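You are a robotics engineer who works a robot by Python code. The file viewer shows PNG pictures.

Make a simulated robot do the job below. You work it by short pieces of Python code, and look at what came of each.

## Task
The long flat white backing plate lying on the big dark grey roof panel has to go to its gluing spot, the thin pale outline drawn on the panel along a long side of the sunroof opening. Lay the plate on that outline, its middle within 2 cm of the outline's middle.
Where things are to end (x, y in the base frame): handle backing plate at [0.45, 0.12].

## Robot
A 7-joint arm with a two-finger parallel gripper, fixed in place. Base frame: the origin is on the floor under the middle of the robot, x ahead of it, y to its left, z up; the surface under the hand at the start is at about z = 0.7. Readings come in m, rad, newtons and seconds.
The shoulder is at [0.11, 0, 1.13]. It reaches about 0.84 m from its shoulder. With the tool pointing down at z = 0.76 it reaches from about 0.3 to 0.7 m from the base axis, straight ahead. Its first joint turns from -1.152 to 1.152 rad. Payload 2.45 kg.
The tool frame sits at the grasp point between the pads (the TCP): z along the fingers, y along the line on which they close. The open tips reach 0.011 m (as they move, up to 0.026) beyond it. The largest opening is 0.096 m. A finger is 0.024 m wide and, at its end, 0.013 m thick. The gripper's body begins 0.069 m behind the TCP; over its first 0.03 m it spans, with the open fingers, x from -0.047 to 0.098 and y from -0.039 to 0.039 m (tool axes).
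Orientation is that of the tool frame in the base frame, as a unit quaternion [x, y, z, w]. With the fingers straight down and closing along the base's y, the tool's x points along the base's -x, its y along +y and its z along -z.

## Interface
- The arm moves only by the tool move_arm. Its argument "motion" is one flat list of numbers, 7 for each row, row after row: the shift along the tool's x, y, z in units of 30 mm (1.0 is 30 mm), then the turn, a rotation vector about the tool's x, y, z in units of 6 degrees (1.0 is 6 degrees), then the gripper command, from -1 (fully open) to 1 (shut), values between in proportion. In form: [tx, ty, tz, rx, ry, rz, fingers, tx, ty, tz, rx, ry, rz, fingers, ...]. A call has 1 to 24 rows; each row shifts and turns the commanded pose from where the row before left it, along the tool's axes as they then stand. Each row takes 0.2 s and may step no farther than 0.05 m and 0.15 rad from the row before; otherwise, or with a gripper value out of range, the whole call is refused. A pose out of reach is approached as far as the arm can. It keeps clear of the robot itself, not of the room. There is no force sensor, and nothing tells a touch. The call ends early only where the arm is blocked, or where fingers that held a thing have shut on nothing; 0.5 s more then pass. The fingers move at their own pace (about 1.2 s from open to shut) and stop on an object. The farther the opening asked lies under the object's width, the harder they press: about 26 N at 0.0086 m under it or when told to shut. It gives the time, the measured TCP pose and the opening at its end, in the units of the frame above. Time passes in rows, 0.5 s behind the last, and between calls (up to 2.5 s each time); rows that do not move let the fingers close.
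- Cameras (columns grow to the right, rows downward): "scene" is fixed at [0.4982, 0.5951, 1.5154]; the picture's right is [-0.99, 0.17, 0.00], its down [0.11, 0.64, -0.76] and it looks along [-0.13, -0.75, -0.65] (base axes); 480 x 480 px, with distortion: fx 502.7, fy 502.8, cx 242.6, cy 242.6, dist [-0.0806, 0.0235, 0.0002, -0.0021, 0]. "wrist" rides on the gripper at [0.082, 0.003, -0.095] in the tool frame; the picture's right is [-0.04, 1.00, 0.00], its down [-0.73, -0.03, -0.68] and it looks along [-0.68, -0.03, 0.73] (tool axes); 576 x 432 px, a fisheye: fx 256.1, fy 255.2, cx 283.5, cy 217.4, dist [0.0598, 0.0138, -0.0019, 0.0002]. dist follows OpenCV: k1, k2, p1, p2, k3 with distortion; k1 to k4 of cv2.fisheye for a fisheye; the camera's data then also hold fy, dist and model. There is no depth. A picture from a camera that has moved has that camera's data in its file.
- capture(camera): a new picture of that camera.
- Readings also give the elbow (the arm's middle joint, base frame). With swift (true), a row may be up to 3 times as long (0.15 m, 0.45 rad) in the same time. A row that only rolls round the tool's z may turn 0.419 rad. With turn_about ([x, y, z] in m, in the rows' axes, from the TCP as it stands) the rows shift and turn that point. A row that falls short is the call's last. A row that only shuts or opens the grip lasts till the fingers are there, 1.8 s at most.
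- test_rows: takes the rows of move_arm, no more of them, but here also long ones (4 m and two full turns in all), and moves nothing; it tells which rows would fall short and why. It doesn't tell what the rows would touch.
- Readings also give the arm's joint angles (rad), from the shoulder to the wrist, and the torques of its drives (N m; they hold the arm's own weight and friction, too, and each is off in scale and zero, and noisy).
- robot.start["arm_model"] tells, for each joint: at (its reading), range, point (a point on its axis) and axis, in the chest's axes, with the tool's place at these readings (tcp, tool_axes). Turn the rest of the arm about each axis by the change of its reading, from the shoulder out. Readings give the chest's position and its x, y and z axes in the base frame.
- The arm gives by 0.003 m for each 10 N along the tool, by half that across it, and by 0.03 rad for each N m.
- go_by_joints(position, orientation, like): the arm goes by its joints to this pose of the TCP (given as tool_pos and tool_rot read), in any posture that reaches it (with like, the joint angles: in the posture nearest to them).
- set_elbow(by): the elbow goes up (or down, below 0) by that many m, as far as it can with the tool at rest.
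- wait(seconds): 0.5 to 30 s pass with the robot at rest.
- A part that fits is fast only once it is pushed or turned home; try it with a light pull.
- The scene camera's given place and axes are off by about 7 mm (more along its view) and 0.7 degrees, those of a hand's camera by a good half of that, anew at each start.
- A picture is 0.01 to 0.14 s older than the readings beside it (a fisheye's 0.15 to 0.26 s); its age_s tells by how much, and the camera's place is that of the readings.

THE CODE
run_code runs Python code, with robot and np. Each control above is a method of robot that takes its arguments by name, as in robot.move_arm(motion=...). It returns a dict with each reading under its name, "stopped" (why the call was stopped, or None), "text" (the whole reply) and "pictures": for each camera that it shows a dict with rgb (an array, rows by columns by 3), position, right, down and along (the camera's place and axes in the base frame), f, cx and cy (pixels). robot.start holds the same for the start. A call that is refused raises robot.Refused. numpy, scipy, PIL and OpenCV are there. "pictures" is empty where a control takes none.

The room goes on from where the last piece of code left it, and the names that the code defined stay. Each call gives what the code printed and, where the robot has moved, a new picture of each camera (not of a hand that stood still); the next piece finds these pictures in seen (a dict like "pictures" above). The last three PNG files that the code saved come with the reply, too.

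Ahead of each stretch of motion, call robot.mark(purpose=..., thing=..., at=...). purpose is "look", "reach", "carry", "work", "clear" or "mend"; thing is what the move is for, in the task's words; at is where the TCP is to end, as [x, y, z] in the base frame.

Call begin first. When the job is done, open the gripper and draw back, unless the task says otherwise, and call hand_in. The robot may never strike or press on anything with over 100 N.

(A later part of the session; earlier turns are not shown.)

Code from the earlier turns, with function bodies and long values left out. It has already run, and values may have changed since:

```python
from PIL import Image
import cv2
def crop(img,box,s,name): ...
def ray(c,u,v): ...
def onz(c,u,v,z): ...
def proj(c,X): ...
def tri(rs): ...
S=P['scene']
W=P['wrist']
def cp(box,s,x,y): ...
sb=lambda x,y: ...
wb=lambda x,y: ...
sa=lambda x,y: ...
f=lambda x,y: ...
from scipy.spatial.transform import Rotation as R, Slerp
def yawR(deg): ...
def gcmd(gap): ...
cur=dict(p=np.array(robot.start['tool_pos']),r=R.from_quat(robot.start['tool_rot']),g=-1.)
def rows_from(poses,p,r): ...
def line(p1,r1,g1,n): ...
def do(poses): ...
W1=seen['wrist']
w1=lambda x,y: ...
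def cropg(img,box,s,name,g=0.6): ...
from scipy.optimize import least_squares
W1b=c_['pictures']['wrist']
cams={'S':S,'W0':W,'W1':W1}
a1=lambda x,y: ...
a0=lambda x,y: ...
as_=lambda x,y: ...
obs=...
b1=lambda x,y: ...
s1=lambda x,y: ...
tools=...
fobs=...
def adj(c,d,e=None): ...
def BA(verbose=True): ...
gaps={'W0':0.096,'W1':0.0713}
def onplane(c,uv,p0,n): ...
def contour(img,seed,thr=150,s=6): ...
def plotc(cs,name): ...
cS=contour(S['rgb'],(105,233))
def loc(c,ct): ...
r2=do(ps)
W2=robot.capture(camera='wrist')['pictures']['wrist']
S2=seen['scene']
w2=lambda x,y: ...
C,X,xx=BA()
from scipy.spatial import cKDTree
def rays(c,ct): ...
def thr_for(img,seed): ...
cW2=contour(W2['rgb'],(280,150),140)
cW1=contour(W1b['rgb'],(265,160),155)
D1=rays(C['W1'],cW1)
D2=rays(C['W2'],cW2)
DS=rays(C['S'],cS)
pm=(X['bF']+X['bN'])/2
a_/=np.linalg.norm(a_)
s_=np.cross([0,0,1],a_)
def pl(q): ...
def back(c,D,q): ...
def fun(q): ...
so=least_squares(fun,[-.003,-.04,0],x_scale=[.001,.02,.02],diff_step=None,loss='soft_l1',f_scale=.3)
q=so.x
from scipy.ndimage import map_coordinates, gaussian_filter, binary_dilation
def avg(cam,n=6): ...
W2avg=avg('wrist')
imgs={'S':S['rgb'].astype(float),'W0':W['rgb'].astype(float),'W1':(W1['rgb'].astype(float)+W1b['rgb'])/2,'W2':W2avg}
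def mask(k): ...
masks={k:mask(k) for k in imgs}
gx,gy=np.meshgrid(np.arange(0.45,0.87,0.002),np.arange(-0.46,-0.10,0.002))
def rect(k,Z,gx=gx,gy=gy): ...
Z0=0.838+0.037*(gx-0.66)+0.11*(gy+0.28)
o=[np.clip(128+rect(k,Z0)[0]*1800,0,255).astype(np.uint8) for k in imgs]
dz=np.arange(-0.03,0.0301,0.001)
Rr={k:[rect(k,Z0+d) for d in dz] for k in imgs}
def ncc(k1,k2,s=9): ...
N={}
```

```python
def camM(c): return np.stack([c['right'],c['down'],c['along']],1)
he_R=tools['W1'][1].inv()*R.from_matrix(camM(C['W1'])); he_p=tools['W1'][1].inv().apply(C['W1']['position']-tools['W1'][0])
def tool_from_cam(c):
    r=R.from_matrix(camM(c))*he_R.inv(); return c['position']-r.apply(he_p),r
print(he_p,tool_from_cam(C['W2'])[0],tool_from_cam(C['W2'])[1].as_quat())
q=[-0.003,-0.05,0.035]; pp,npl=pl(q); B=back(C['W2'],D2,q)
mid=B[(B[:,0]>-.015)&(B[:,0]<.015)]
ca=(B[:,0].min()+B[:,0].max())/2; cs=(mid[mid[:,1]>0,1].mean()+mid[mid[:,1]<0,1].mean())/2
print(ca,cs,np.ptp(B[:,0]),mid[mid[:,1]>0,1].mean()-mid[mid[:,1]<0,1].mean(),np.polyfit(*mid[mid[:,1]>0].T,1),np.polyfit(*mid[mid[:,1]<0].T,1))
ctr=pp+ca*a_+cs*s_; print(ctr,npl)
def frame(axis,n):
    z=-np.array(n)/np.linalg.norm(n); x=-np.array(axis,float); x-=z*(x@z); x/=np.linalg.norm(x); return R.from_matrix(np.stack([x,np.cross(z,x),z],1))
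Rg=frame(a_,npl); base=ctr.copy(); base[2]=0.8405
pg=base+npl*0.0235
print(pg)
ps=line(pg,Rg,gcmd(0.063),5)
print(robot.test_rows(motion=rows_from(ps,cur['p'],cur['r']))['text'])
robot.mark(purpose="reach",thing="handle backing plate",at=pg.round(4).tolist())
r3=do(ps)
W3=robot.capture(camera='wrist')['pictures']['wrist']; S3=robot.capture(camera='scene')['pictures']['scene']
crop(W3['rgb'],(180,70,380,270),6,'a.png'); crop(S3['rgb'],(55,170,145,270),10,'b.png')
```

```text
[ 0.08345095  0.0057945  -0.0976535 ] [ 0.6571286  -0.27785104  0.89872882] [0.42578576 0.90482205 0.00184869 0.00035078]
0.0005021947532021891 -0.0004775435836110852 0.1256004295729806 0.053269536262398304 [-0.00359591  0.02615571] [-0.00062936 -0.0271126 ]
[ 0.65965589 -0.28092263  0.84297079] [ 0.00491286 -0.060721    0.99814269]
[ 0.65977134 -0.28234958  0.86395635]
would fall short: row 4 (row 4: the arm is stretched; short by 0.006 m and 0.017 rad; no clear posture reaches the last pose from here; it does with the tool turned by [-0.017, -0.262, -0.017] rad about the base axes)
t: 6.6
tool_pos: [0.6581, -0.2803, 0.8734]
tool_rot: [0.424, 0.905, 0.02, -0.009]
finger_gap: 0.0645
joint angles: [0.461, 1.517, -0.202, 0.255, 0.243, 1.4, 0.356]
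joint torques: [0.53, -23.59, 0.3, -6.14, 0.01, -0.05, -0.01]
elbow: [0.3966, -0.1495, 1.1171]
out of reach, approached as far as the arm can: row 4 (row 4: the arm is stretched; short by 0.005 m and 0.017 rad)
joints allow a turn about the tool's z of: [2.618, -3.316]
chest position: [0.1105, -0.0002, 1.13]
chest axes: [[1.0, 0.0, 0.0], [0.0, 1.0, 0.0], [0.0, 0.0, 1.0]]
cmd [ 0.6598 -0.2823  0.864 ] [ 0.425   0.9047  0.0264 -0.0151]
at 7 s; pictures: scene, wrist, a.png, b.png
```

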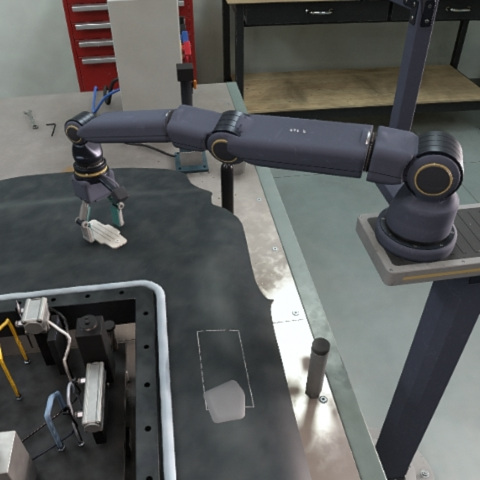

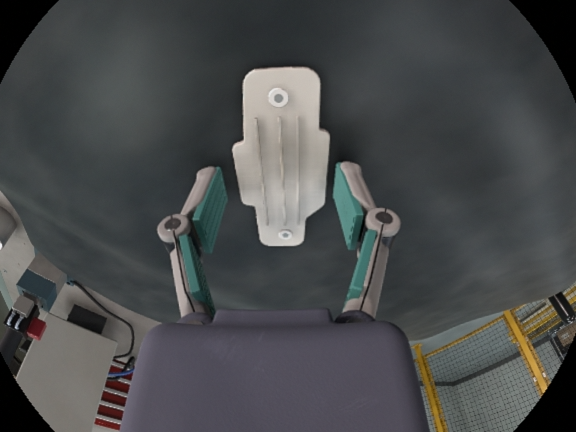

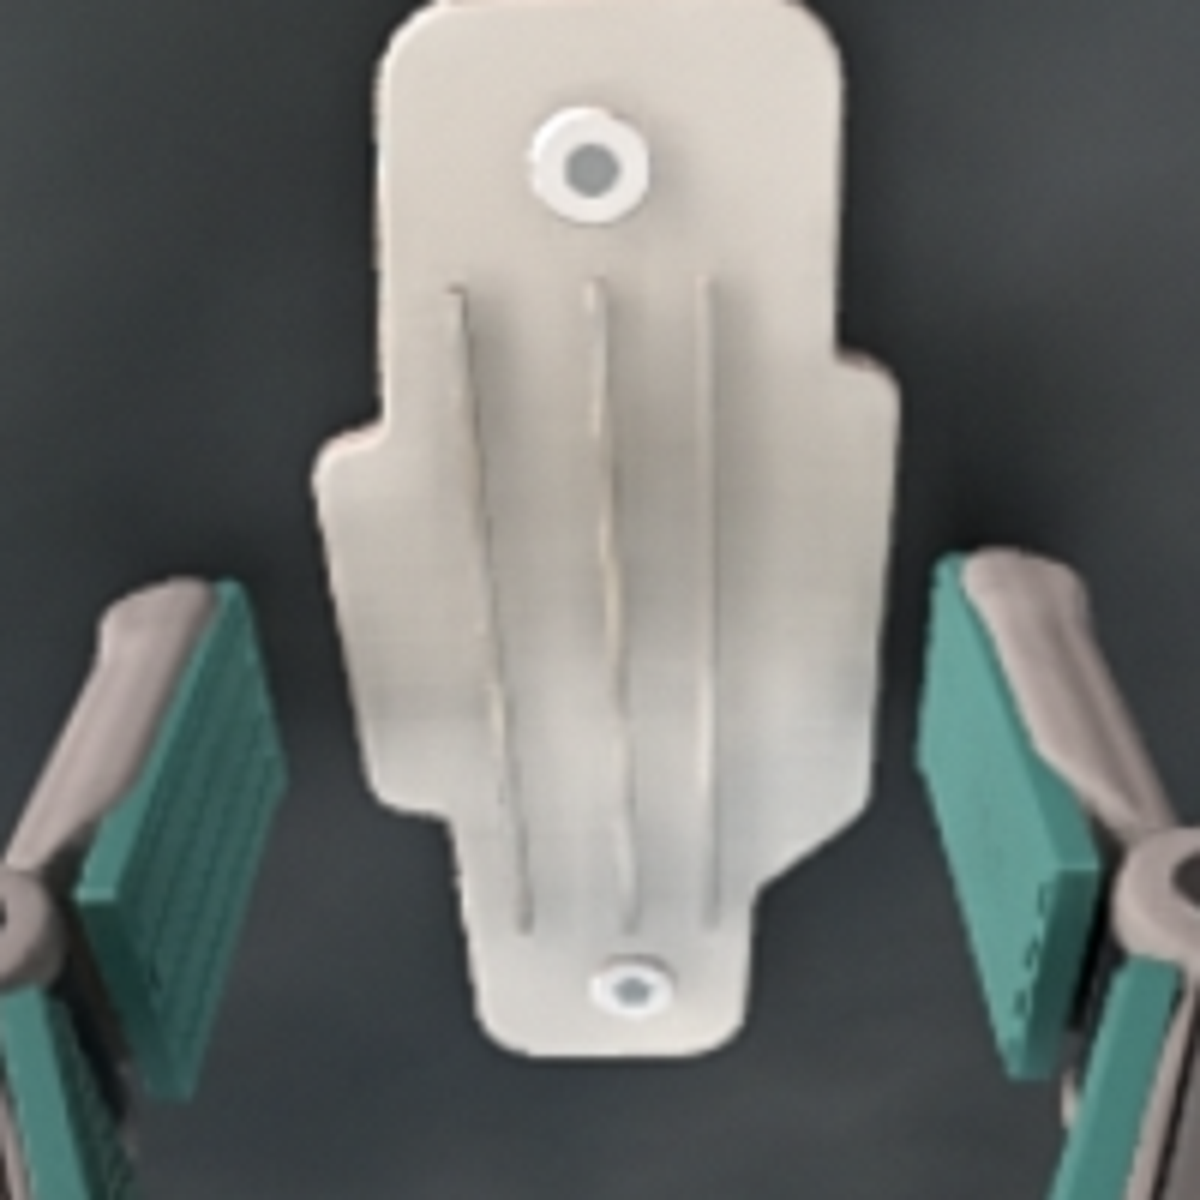

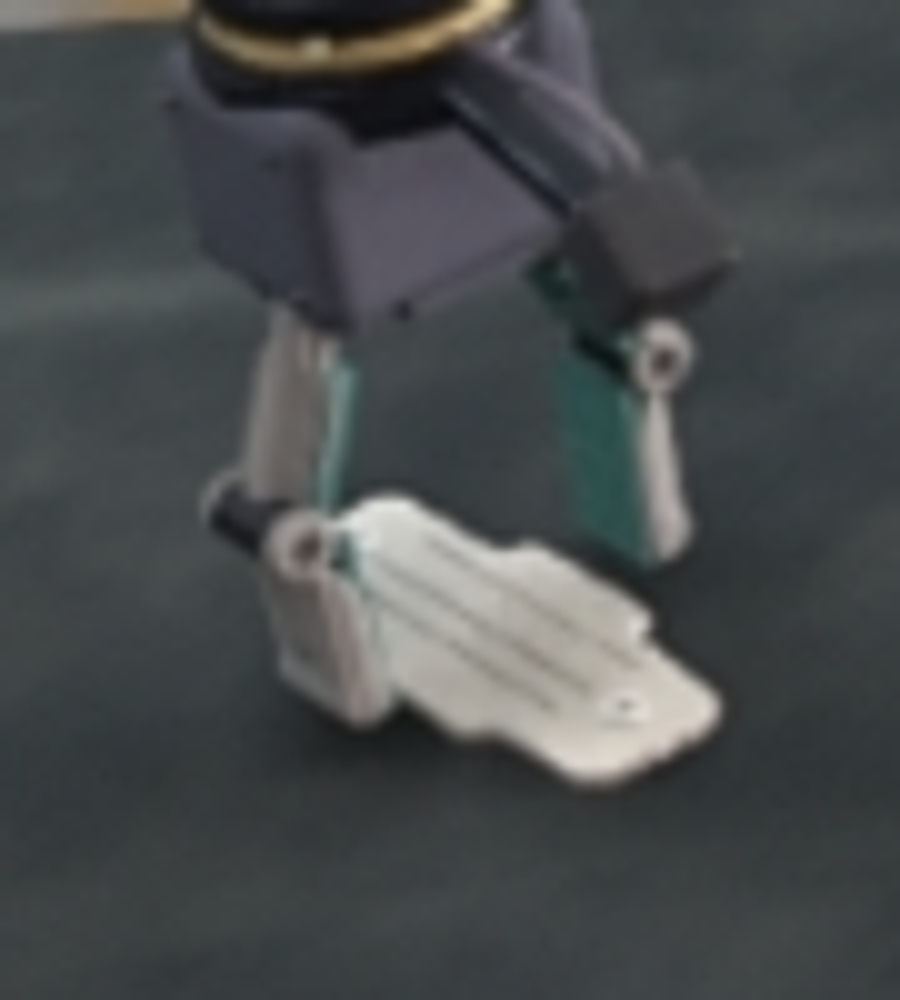

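```python
w3=lambda x,y:cp((180,70),6,x,y); s3=lambda x,y:cp((55,170),10,x,y)
cams['W3']=W3; tools['W3']=(np.array(r3['tool_pos']),R.from_quat(r3['tool_rot']))
print(tools['W3'][1].inv().apply(W3['position']-tools['W3'][0]).round(4),tools['W3'][1].inv().apply(np.array(W3['along'])).round(4))
obs['bN']['W3']=w3(591,169); obs['bF']['W3']=w3(632,990)
gaps['W3']=0.0645
fobs+=[('W3','tipN',-1,'W3',w3(238,582)),('W3','tipF',-1,'W3',w3(289,778)),('W3','tipN',1,'W3',w3(941,555)),('W3','tipF',1,'W3',w3(917,756)),('W3','pin',-1,'S',s3(661,357)),('W3','pin',1,'S',s3(306,544))]
C,X,xx=BA()
he=[(tools[k][1].inv().apply(C[k]['position']-tools[k][0]),tools[k][1].inv()*R.from_matrix(camM(C[k]))) for k in tools]
he_p=np.mean([h[0] for h in he],0); he_R=R.concatenate([h[1] for h in he]).mean()
for k in tools: print(k,tool_from_cam(C[k])[0].round(4),tool_from_cam(C[k])[1].as_quat().round(4),tools[k][0])
tp,tr=tool_from_cam(C['W3'])
cur.update(p=(tp+tools['W3'][0])/2,r=R.concatenate([tr,tools['W3'][1]]).mean(),g=gcmd(0.063))
for sh in (0,-.003,-.006):
  for pit in (0,1,2,3):
    n_=R.from_rotvec(-s_*np.radians(pit)).apply(npl); p_=base+sh*a_+n_*0.022
    print(sh,pit,n_.round(3),robot.test_rows(motion=rows_from(line(p_,frame(a_,n_),cur['g'],3),cur['p'],cur['r']))['text'][:90])
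```

```text
[ 0.0814  0.0035 -0.094 ] [-0.6759 -0.029   0.7364]
cost 14.9038979302023 scene [ 0.001   0.0001 -0.0013  0.0149 -0.006  -0.0035] wrist [ 0.0016  0.0019 -0.0044 -0.0025  0.0046  0.0039]
h1 [ 0.5697 -0.0016  0.8771] [0.001  0.001  0.0017] [0.0, 0.0]
h2 [0.5702 0.0708 0.8769] [0.0011 0.001  0.0017] [0.1, 0.1]
h3 [0.5701 0.1435 0.8776] [0.0012 0.001  0.0017] [0.1, 0.1]
g1 [ 0.6121 -0.0589  0.8768] [0.001  0.0012 0.0017] [0.0, 0.0]
g2 [ 0.6723 -0.0598  0.8765] [0.0008 0.0008 0.0015] [0.2, 0.2, 0.1]
g3 [ 0.7315 -0.0593  0.8769] [0.0009 0.0009 0.0015] [0.1, 0.1, 0.1]
g4 [ 0.7914 -0.0593  0.8773] [0.0019 0.0012 0.0021] [0.1, 0.0]
g5 [ 0.8503 -0.0597  0.8784] [0.0026 0.0013 0.0023] [0.3, 0.1]
bN [ 0.6293 -0.2418  0.85  ] [0.0005 0.0007 0.002 ] [0.2, 0.3, 0.2, 0.2]
bF [ 0.6894 -0.3141  0.8471] [0.0012 0.0016 0.0025] [0.3, 0.2, 0.2, 0.2]
s1 [ 0.2661 -0.1194  0.6963] [0.0011 0.0019 0.0036] [0.2, 0.2]
s2 [ 0.2659 -0.343   0.6921] [0.0012 0.005  0.0057] [0.1, 0.1]
s3 [ 0.266  -0.5564  0.6971] [0.0015 0.0104 0.0083] [0.0, 0.0]
s0 [0.2664 0.1007 0.6969] [0.0012 0.0011 0.0027] [0.1, 0.1]
post [0.2817 0.0826 0.8374] [0.0009 0.0008 0.0023] [0.3, 0.2]
c1 [0.4863 0.0408 0.8641] [0.001  0.0009 0.0017] [0.1, 0.1]
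c2 [0.4161 0.0422 0.8549] [0.0009 0.0008 0.0019] [0.1, 0.1]
c3 [0.4165 0.1917 0.8556] [0.0011 0.0011 0.0018] [0.0, 0.0]
c4 [0.4862 0.1935 0.8685] [0.0012 0.0011 0.0017] [0.2, 0.3]
W0 [ 0.0127  0.061  -0.0346  0.0119  0.0481  0.0111]
W1 [ 0.0127  0.0483 -0.0246  0.0119  0.0356  0.0211]
W3 [ 0.0127  0.0451 -0.0235  0.0118  0.032   0.0222]
[-0.9  0.2 -0.8  0.3  0.4  0.2  0.5  0.4  0.9  0.9 -0.7 -0.2 -0.1 -0.5  0.3 -0.5  0.6 -0.   0.5 -0.1 -0.8  0.4  0.3 -0.2 -0.5  0.1 -0.1  0.2  1.2 -0.4 -0.4  0.3  0.2 -0.3  1.   0.5  0.4  0.2  0.4
  0.2 -0.2  0.   0.4  0.   0.2  0.   0.2 -0.2  0.   0.4  0.2 -0.1 -0.1 -0.2 -0.   0.3 -0.3 -0.5  0.1]
W0 [0.3449 0.0542 1.1089] [-0.0005 -1.      0.0001 -0.0007] [0.3454 0.0538 1.1087]
W1 [ 0.6391 -0.2276  0.9755] [-0.4284 -0.9036 -0.0004  0.0007] [ 0.6388 -0.2279  0.9766]
W2 [ 0.6578 -0.2767  0.898 ] [-0.4251 -0.9051 -0.002  -0.0007] [ 0.6585 -0.2761  0.8961]
W3 [ 0.6586 -0.2806  0.8724] [-0.424  -0.9054 -0.02    0.0105] [ 0.6581 -0.2803  0.8734]
0 0 [ 0.005 -0.061  0.998] would fall short: row 2 (row 2: the arm is stretched; short by 0.006 m and 0.017 rad; no c
0 1 [-0.006 -0.047  0.999] every row is in reach
0 2 [-0.017 -0.034  0.999] every row is in reach
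0 3 [-0.028 -0.02   0.999] every row is in reach
-0.003 0 [ 0.005 -0.061  0.998] would fall short: row 3 (row 3: the arm is stretched; short by 0.003 m and 0.0 rad; no cle
-0.003 1 [-0.006 -0.047  0.999] every row is in reach
-0.003 2 [-0.017 -0.034  0.999] every row is in reach
-0.003 3 [-0.028 -0.02   0.999] every row is in reach
-0.006 0 [ 0.005 -0.061  0.998] every row is in reach
-0.006 1 [-0.006 -0.047  0.999] every row is in reach
-0.006 2 [-0.017 -0.034  0.999] every row is in reach
-0.006 3 [-0.028 -0.02   0.999] every row is in reach
at 7 s; pictures: scene, wrist
```

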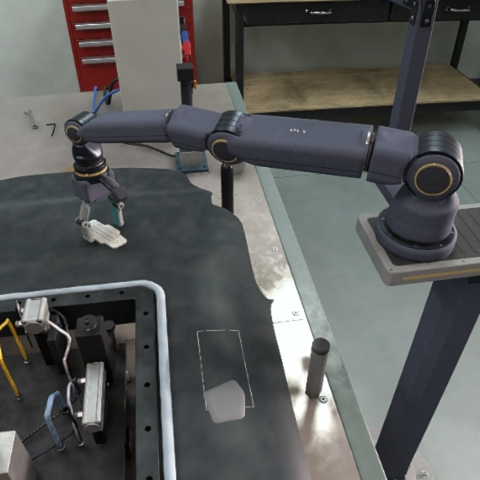

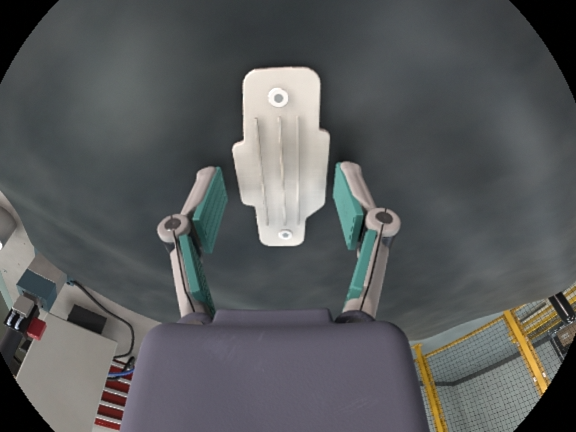

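```python
pm=(X['bF']+X['bN'])/2
cW3=contour(W3['rgb'],(280,150),122); D3=rays(C['W3'],cW3)
q=[-0.003,-0.04,0.03]; pp,npl=pl(q); B=back(C['W3'],D3,q)
mid=B[(B[:,0]>-.015)&(B[:,0]<.015)]
ca=(B[:,0].min()+B[:,0].max())/2; cs=(mid[mid[:,1]>0,1].mean()+mid[mid[:,1]<0,1].mean())/2
ctr=pp+ca*a_+cs*s_; print(ctr,np.ptp(B[:,0]),mid[mid[:,1]>0,1].mean()-mid[mid[:,1]<0,1].mean())
base=ctr-0.004*a_; base[2]=0.842
n_=R.from_rotvec(-s_*np.radians(0.7)).apply(npl); pg=base+n_*0.0222; Rg=frame(a_,n_)
ps=line(pg,Rg,cur['g'],3)
t=robot.test_rows(motion=rows_from(ps,cur['p'],cur['r']))['text']; print(t,n_)
if t.startswith('every row'):
    robot.mark(purpose="reach",thing="handle backing plate",at=pg.round(4).tolist())
    r4=do(ps)
    W4=robot.capture(camera='wrist')['pictures']['wrist']; S4=robot.capture(camera='scene')['pictures']['scene']
    crop(W4['rgb'],(180,70,380,270),6,'a.png'); crop(S4['rgb'],(55,170,145,270),10,'b.png')
```

```text
[ 0.65956131 -0.27873267  0.84556617] 0.12473096034130082 0.05279046405338553
every row is in reach [-0.00538852 -0.04047869  0.99916587]
t: 8.4
tool_pos: [0.6582, -0.2757, 0.8671]
tool_rot: [0.427, 0.904, 0.022, -0.006]
finger_gap: 0.0633
joint angles: [0.445, 1.463, -0.197, 0.387, 0.246, 1.314, 0.347]
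joint torques: [0.16, -17.68, 0.37, -3.55, -0.2, 0.14, -0.01]
elbow: [0.4015, -0.1467, 1.1385]
joints allow a turn about the tool's z of: [2.618, -3.491]
chest position: [0.1104, -0.0002, 1.13]
chest axes: [[1.0, 0.0, 0.0001], [0.0, 1.0, 0.0], [-0.0001, 0.0, 1.0]]
cmd [ 0.6569 -0.2766  0.8642] [ 0.4254  0.9048  0.0195 -0.0062]
at 8 s; pictures: scene, wrist, a.png, b.png
```

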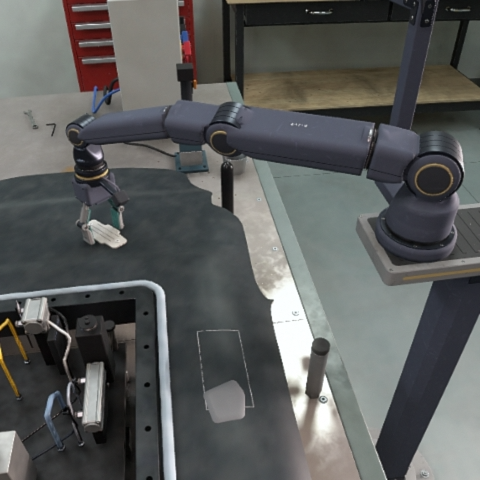

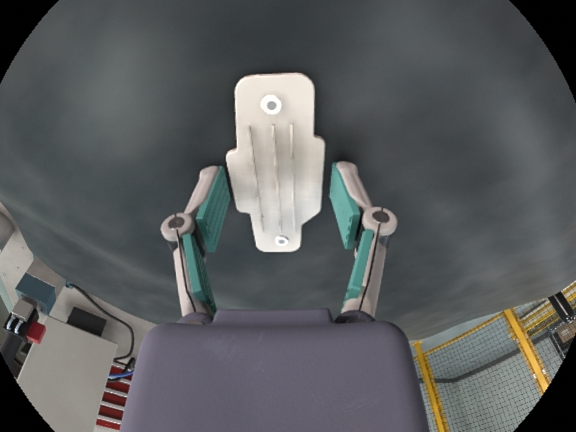

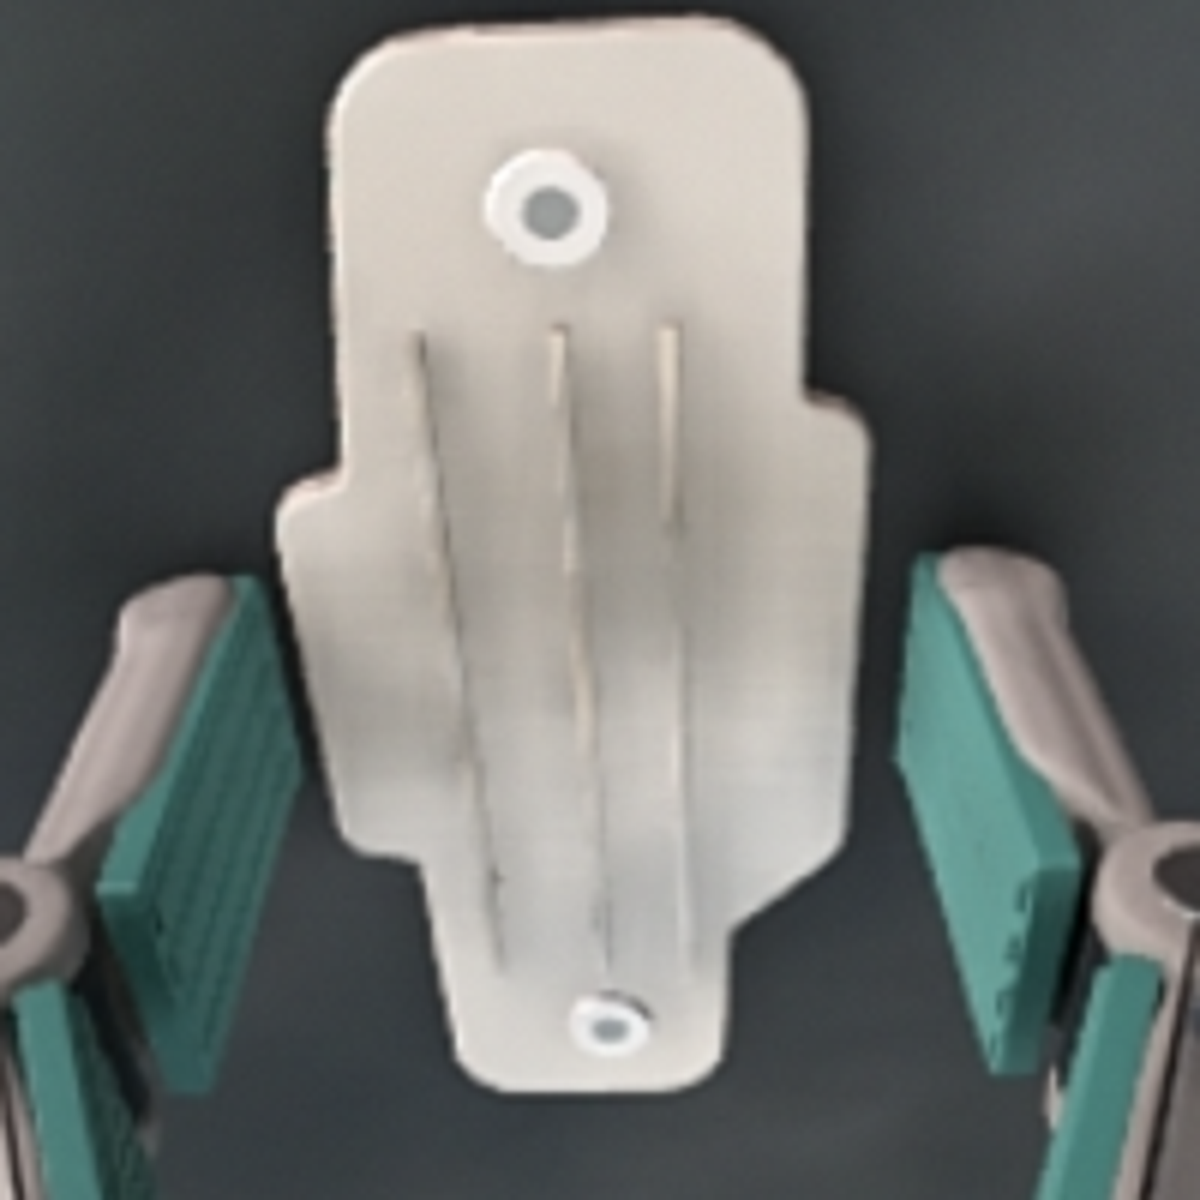

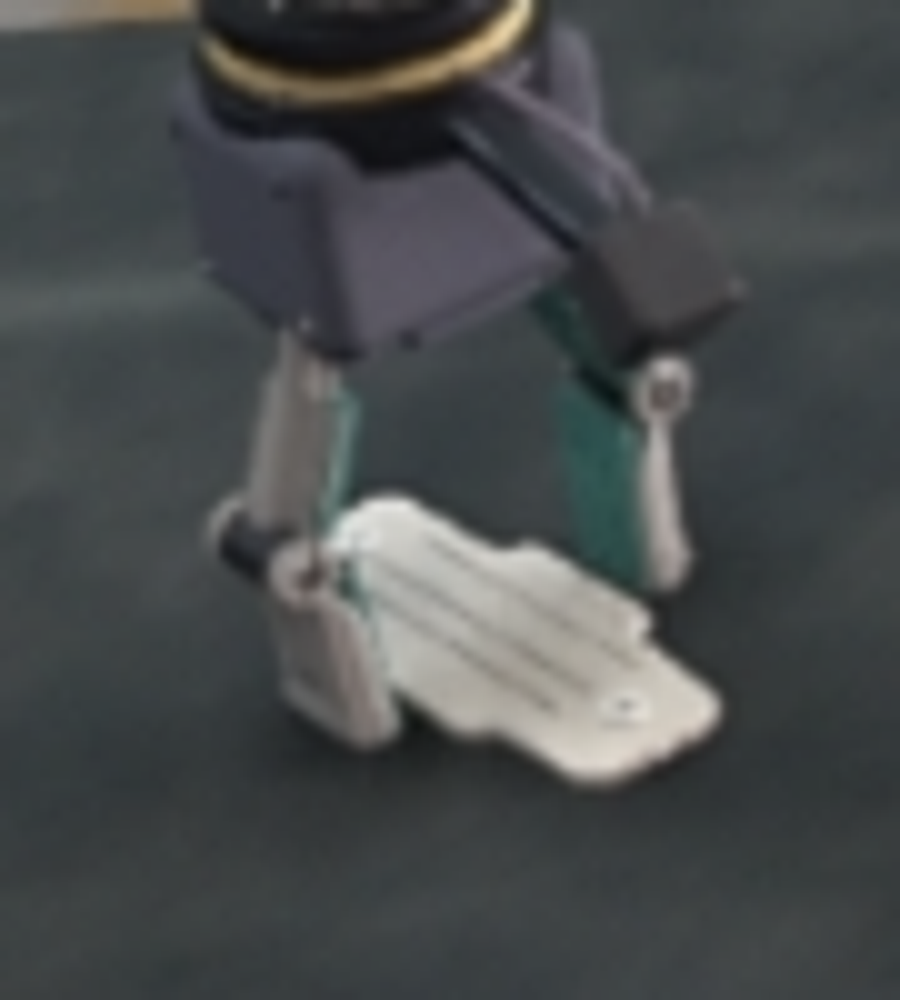

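```python
g=gcmd(0.043); p=cur['p'].copy()
ps=[(p+n_*0.0015-0.001*s_,Rg,g),(p+n_*0.0025-0.001*s_,Rg,g),(p+n_*0.0025-0.001*s_,Rg,g)]
robot.mark(purpose="reach",thing="handle backing plate",at=ps[-1][0].round(4).tolist())
r5=do(ps)
W5=robot.capture(camera='wrist')['pictures']['wrist']; S5=robot.capture(camera='scene')['pictures']['scene']
crop(W5['rgb'],(180,70,380,270),6,'a.png'); crop(S5['rgb'],(55,170,145,270),10,'b.png')
```

```text
t: 9.2
tool_pos: [0.6576, -0.277, 0.8696]
tool_rot: [0.427, 0.904, 0.023, -0.007]
finger_gap: 0.0525
joint angles: [0.45, 1.461, -0.195, 0.382, 0.248, 1.323, 0.346]
joint torques: [1.12, -18.42, -0.22, -4.15, -0.48, 0.1, -0.04]
elbow: [0.3988, -0.1465, 1.1405]
joints allow a turn about the tool's z of: [2.618, -3.491]
chest position: [0.1104, -0.0002, 1.13]
chest axes: [[1.0, 0.0, 0.0001], [0.0, 1.0, 0.0], [-0.0001, 0.0, 1.0]]
cmd [ 0.6561 -0.2773  0.8667] [ 0.4254  0.9048  0.0195 -0.0062]
at 9 s; pictures: scene, wrist, a.png, b.png
```

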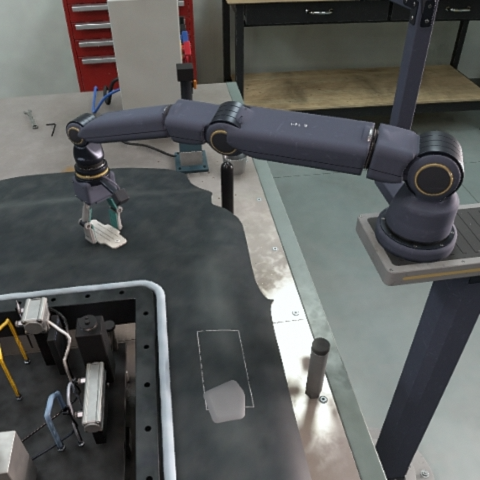

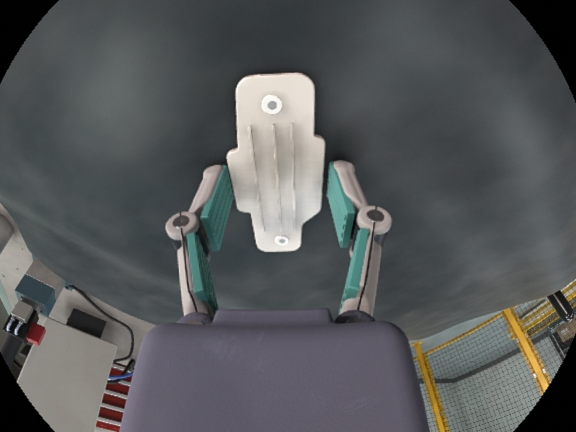

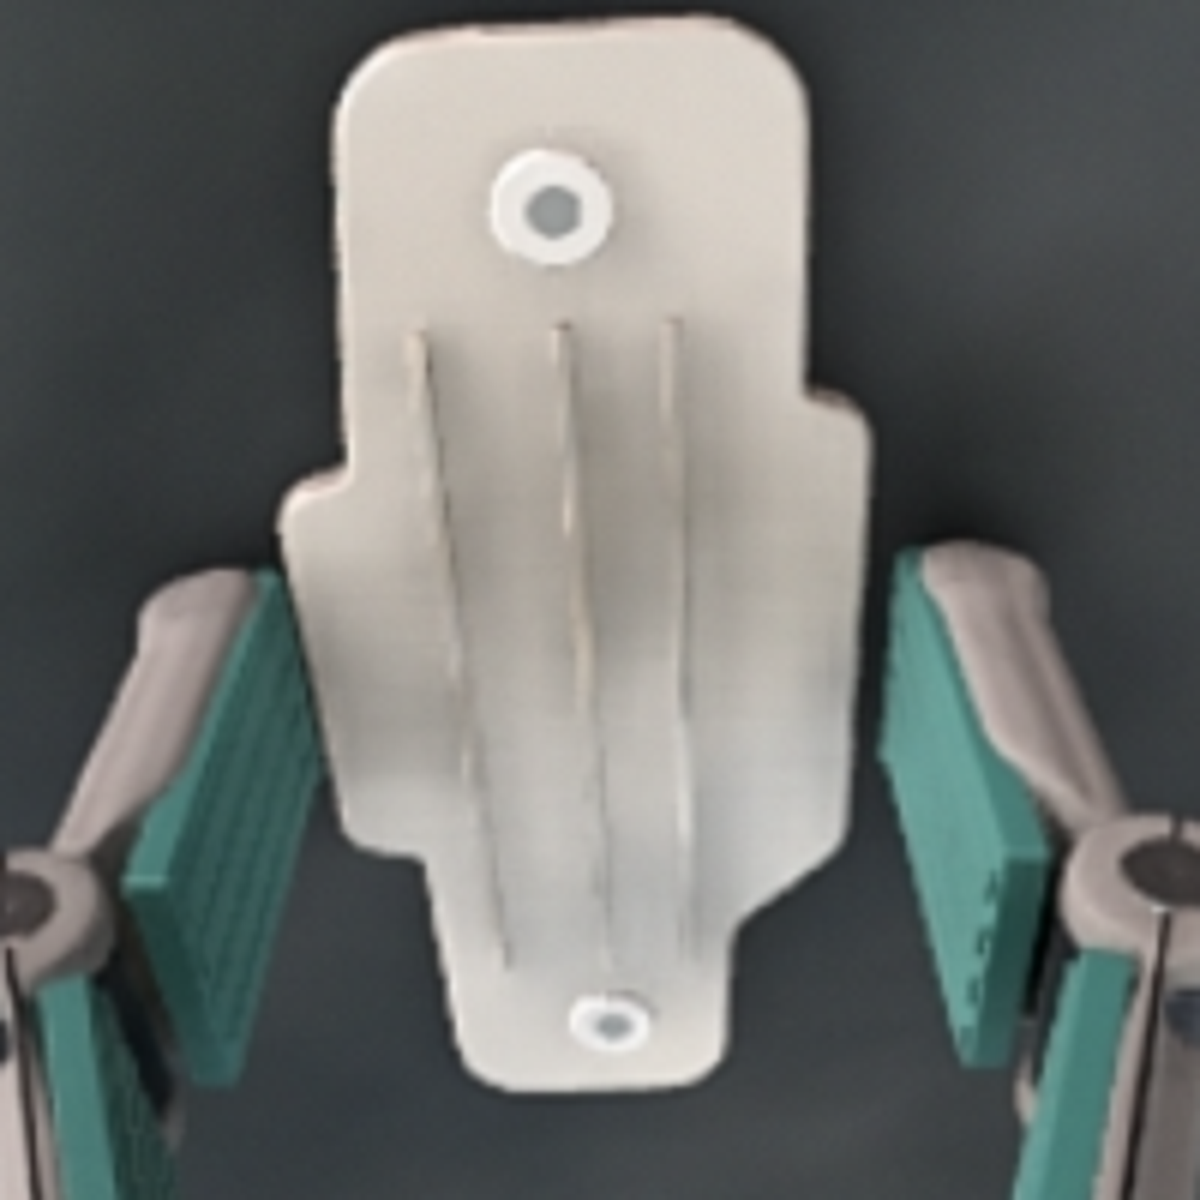

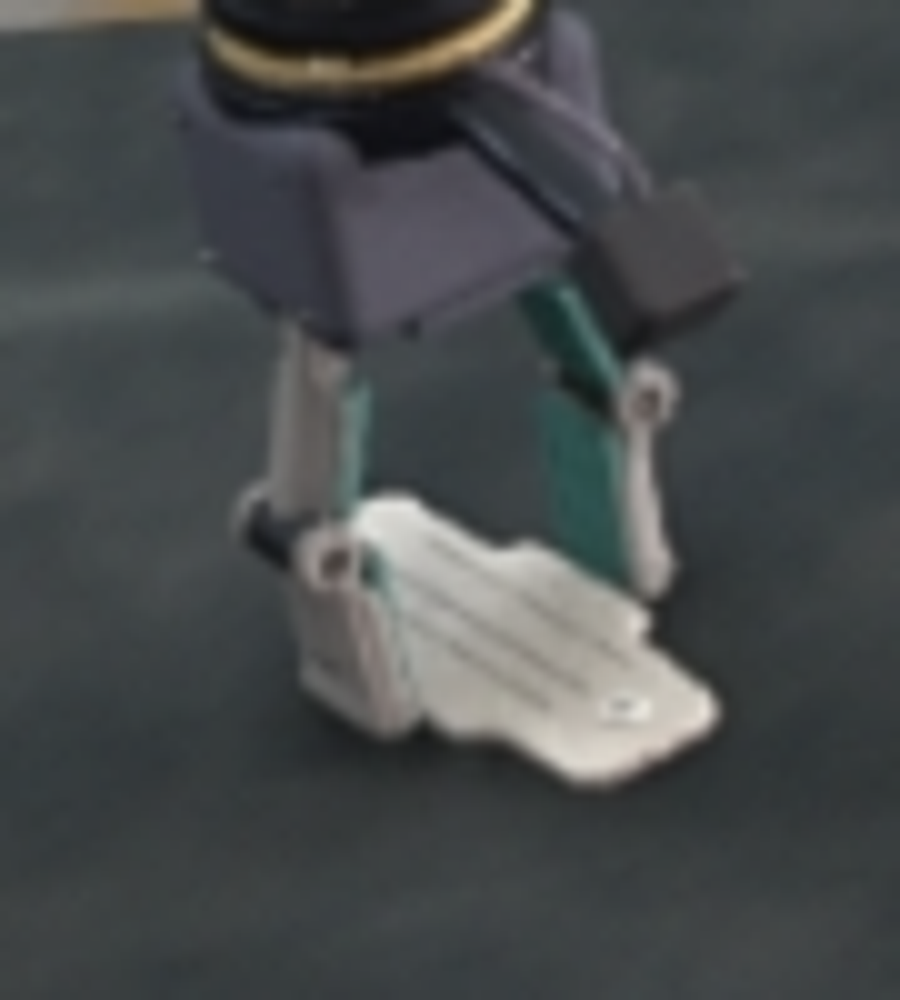

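```python
p_up=cur['p']+np.array([-0.008,0.010,0.055])
ps=line(p_up,Rg,cur['g'],5)
t=robot.test_rows(motion=rows_from(ps,cur['p'],cur['r']))['text']; print(t)
if t.startswith('every row'):
    robot.mark(purpose="carry",thing="handle backing plate",at=[0.447,0.121,0.887])
    r6=do(ps)
    W6=robot.capture(camera='wrist')['pictures']['wrist']; S6=robot.capture(camera='scene')['pictures']['scene']
    crop(W6['rgb'],(180,70,380,270),6,'a.png'); crop(S6['rgb'],(55,160,145,260),10,'b.png')
```

```text
every row is in reach
t: 10.6
tool_pos: [0.6494, -0.2671, 0.9223]
tool_rot: [0.427, 0.904, 0.019, -0.01]
finger_gap: 0.0525
joint angles: [0.415, 1.258, -0.201, 0.634, 0.239, 1.285, 0.332]
joint torques: [0.94, -22.02, 0.16, -6.59, 0.0, 0.04, 0.02]
elbow: [0.3958, -0.1312, 1.2019]
joints allow a turn about the tool's z of: [2.793, -3.491]
chest position: [0.1105, -0.0002, 1.13]
chest axes: [[1.0, 0.0, 0.0], [0.0, 1.0, 0.0], [0.0, 0.0, 1.0]]
cmd [ 0.6481 -0.2673  0.9217] [ 0.4254  0.9048  0.0195 -0.0062]
at 11 s; pictures: scene, wrist, a.png, b.png
```

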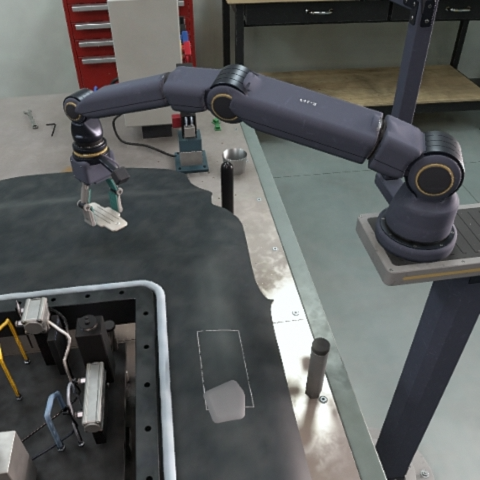

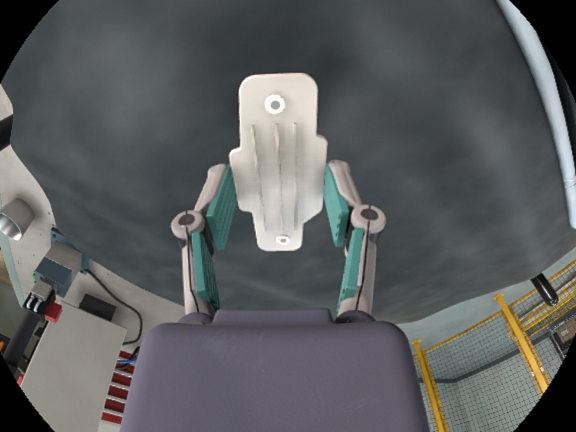

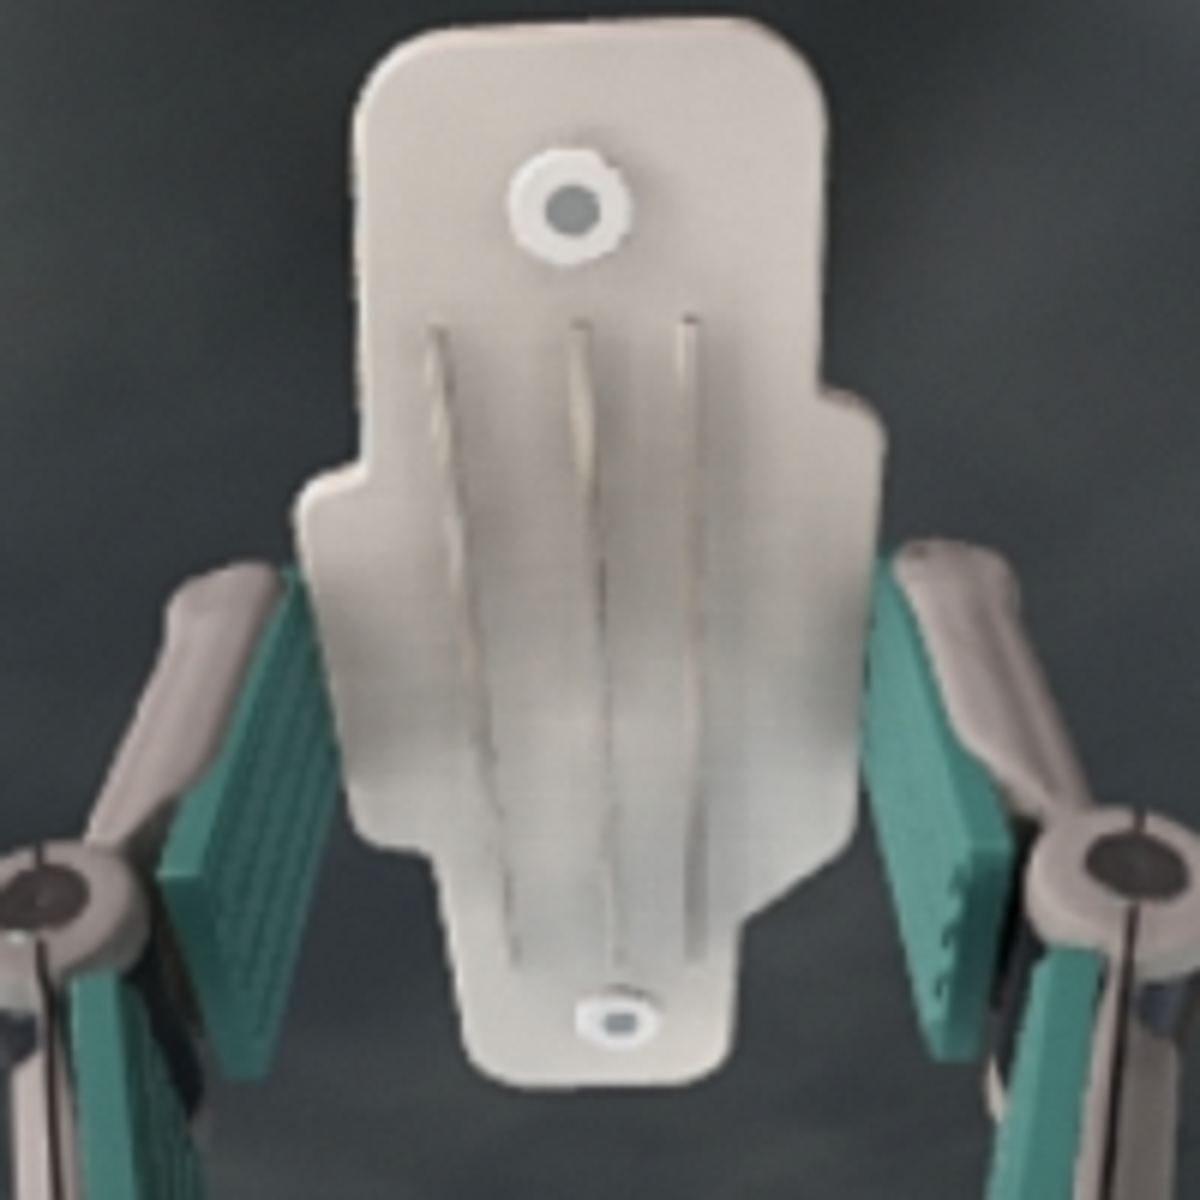

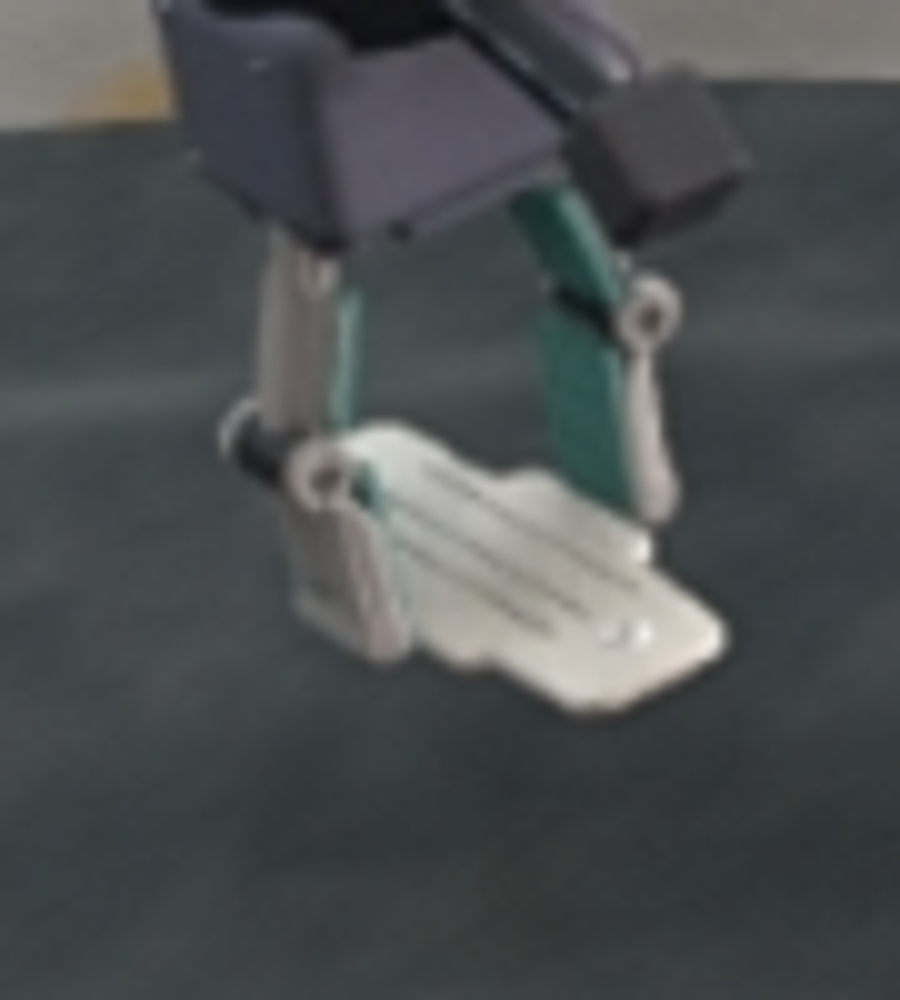

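```python
Ct=dict(W); M=he_R.as_matrix(); Ct.update(position=he_p,right=M[:,0],down=M[:,1],along=M[:,2])
cW6=contour(W6['rgb'],(280,120),120)
for zt in (0.020,0.022,0.024):
    Q=np.array([onplane(Ct,u,np.array([0,0,zt]),np.array([0,0,1.])) for u in [w3(600,22),w3(610,1087),w3(299,520),w3(884,450)]])
    b=[onplane(Ct,u,np.array([0,0,zt-.003]),np.array([0,0,1.])) for u in [w3(572,209),w3(620,1022)]]
    print(zt,Q.round(4).tolist(),np.round(b,4).tolist(),np.linalg.norm(b[0]-b[1]))
print(np.linalg.norm(X['bF']-X['bN']))
oc=np.mean([X[k] for k in('c1','c2','c3','c4')],0)
ex=X['c1']+X['c4']-X['c2']-X['c3']; ey=X['c3']+X['c4']-X['c1']-X['c2']; no=np.cross(ex,ey); no/=np.linalg.norm(no)
print(oc,ex/2,ey/2,no)
for n,a,b in [('p1',(445,490),(495,220)),('p2',(522,590),(595,172)),('p3',(520,755),(745,200)),('p4',(315,790),(742,355)),('p5',(237,585),(550,385))]:
    Y,e=tri([ray(C['S'],*sb(*a)),ray(C['W0'],*wb(*b))]); print(n,Y,e,round((Y-oc)@no,4))
hx,hy=np.meshgrid(np.arange(0.35,0.54,0.002),np.arange(-0.03,0.27,0.002))
Zo=oc[2]-(no[0]*(hx-oc[0])+no[1]*(hy-oc[1]))/no[2]
d2=np.arange(-.012,.0121,.001)
masks['S']=~binary_dilation(imgs['S'].mean(2)>100,iterations=2); masks['W0']=~binary_dilation((imgs['W0'].mean(2)>100)|(imgs['W0'][:,:,1]-imgs['W0'][:,:,0]>22),iterations=2)
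Rr={k:[rect(k,Zo+d,hx,hy) for d in d2] for k in('S','W0')}
n=ncc('S','W0',6); print(hx[0,15::10])
for j in range(15,150,12): print(round(hy[j,0],3),' '.join(('%5.0f'%(1000*d2[n[:,j,i].argmax()]) if n[:,j,i].max()>0.6 else '    -') for i in range(15,95,10)))
```

```text
0.02 [[0.0604, 0.0031, 0.02], [-0.0596, -0.0015, 0.02], [0.019, -0.0255, 0.02], [0.0236, 0.0257, 0.02]] [[0.0467, 0.0004, 0.017], [-0.0446, 0.0003, 0.017]] 0.09130883672775647
0.022 [[0.0601, 0.0031, 0.022], [-0.062, -0.0017, 0.022], [0.0179, -0.026, 0.022], [0.0226, 0.0261, 0.022]] [[0.0461, 0.0003, 0.019], [-0.0468, 0.0002, 0.019]] 0.09288261914087587
0.024 [[0.0597, 0.003, 0.024], [-0.0644, -0.0018, 0.024], [0.0168, -0.0265, 0.024], [0.0216, 0.0264, 0.024]] [[0.0454, 0.0002, 0.021], [-0.049, 0.0001, 0.021]] 0.09445640155399529
0.09401736587804146
[0.4512597  0.11706541 0.86078992] [0.06995099 0.0001727  0.01101579] [0.00015631 0.15113754 0.00253511] [-0.15550108 -0.01640641  0.98769947]
p1 [0.4402 0.143  0.86  ] [0.0003, 0.0003] 0.0005
p2 [0.4276 0.1687 0.8569] [0.0008, 0.0008] -0.001
p3 [0.4343 0.2094 0.8589] [0.0004, 0.0004] -0.0007
p4 [0.4775 0.2146 0.8659] [0.0005, 0.0005] -0.0006
p5 [0.4882 0.1623 0.8638] [0.0006, 0.0006] -0.0035
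[0.38 0.4  0.42 0.44 0.46 0.48 0.5  0.52 0.54]
0.0     -     2     2    -2     -     0    -4    -4
0.024   -10     2     0     -     -     0    -3    -6
0.048     -    -4     0    -2    -2    -4    -6    -5
0.072     -    -2    -2    -2    -2    -2    -3    -4
0.096     -    -5    -2    -4    -5    -2    -2    -3
0.12   -11    -4    -2    -2     1     2    -2    -4
0.144    -7    -1    -1     0    -1    -2    -4    -6
0.168   -12    -4     -     -     -     -    -6    -7
0.192   -12    -5     -     -     -     -     -     -
0.216   -12    -8    -8     -     -     -     -     -
0.24     -     -    -4     3     0    -3     -     -
0.264     -    -4    -3     3     1    -3    -4    -5
at 11 s; pictures: none, as the robot has not moved
```

```python
Rp=frame([0,-1,0],no)
tgt=np.array([0.4512,0.1175,0.8608])
pp_=tgt-Rp.apply([-0.002,0,0.0265]); ph=pp_+no*0.028
P0=cur['p'].copy(); P1=P0+np.array([-0.035,0.05,0.06]); P2=ph+np.array([0.01,-0.04,0.085]); P3=ph
tt=np.linspace(0,1,300)[:,None]; Bz=(1-tt)**3*P0+3*(1-tt)**2*tt*P1+3*(1-tt)*tt**2*P2+tt**3*P3
L=np.r_[0,np.cumsum(np.linalg.norm(np.diff(Bz,axis=0),axis=1))]; sl=Slerp([0,1],R.concatenate([cur['r'],Rp]))
ps=[]
for i in range(1,17):
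    t=i/16; s=t*t*(3-2*t); ps.append((np.array([np.interp(s*L[-1],L,Bz[:,k]) for k in range(3)]),sl(s),cur['g']))
print(np.array([p[0] for p in ps]).round(3),pp_)
t=robot.test_rows(motion=rows_from(ps+[(pp_-no*0.004,Rp,cur['g'])],cur['p'],cur['r']))['text']; print(t)
if t.startswith('every row'):
    robot.mark(purpose="carry",thing="handle backing plate",at=pp_.round(4).tolist())
    r7=do(ps)
    W7=robot.capture(camera='wrist')['pictures']['wrist']; S7=robot.capture(camera='scene')['pictures']['scene']
    crop(W7['rgb'],(170,0,390,270),5,'a.png'); crop(S7['rgb'],(160,280,290,440),7,'b.png')
```

```text
[[ 0.646 -0.264  0.925]
 [ 0.639 -0.254  0.933]
 [ 0.629 -0.236  0.943]
 [ 0.614 -0.212  0.952]
 [ 0.597 -0.182  0.96 ]
 [ 0.579 -0.149  0.966]
 [ 0.559 -0.112  0.97 ]
 [ 0.538 -0.074  0.972]
 [ 0.518 -0.036  0.972]
 [ 0.498  0.001  0.969]
 [ 0.481  0.035  0.963]
 [ 0.466  0.065  0.955]
 [ 0.454  0.09   0.943]
 [ 0.447  0.107  0.93 ]
 [ 0.443  0.116  0.919]
 [ 0.443  0.119  0.915]] [0.44707412 0.11906496 0.88700645]
every row is in reach
t: 14.2
tool_pos: [0.4432, 0.1171, 0.9158]
tool_rot: [0.704, 0.706, 0.06, 0.047]
finger_gap: 0.0525
joint angles: [-0.618, 0.543, -0.295, 2.236, 0.454, 0.257, 1.511]
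joint torques: [1.02, -12.11, 0.15, -3.27, 0.02, -0.3, -0.02]
elbow: [0.2708, 0.1027, 1.3922]
joints allow a turn about the tool's z of: [2.094, -6.109]
chest position: [0.1105, -0.0002, 1.13]
chest axes: [[1.0, 0.0, 0.0], [0.0, 1.0, 0.0], [0.0, 0.0, 1.0]]
cmd [0.4427 0.1186 0.9147] [0.7045 0.7054 0.0609 0.0494]
at 14 s; pictures: scene, wrist, a.png, b.png
```

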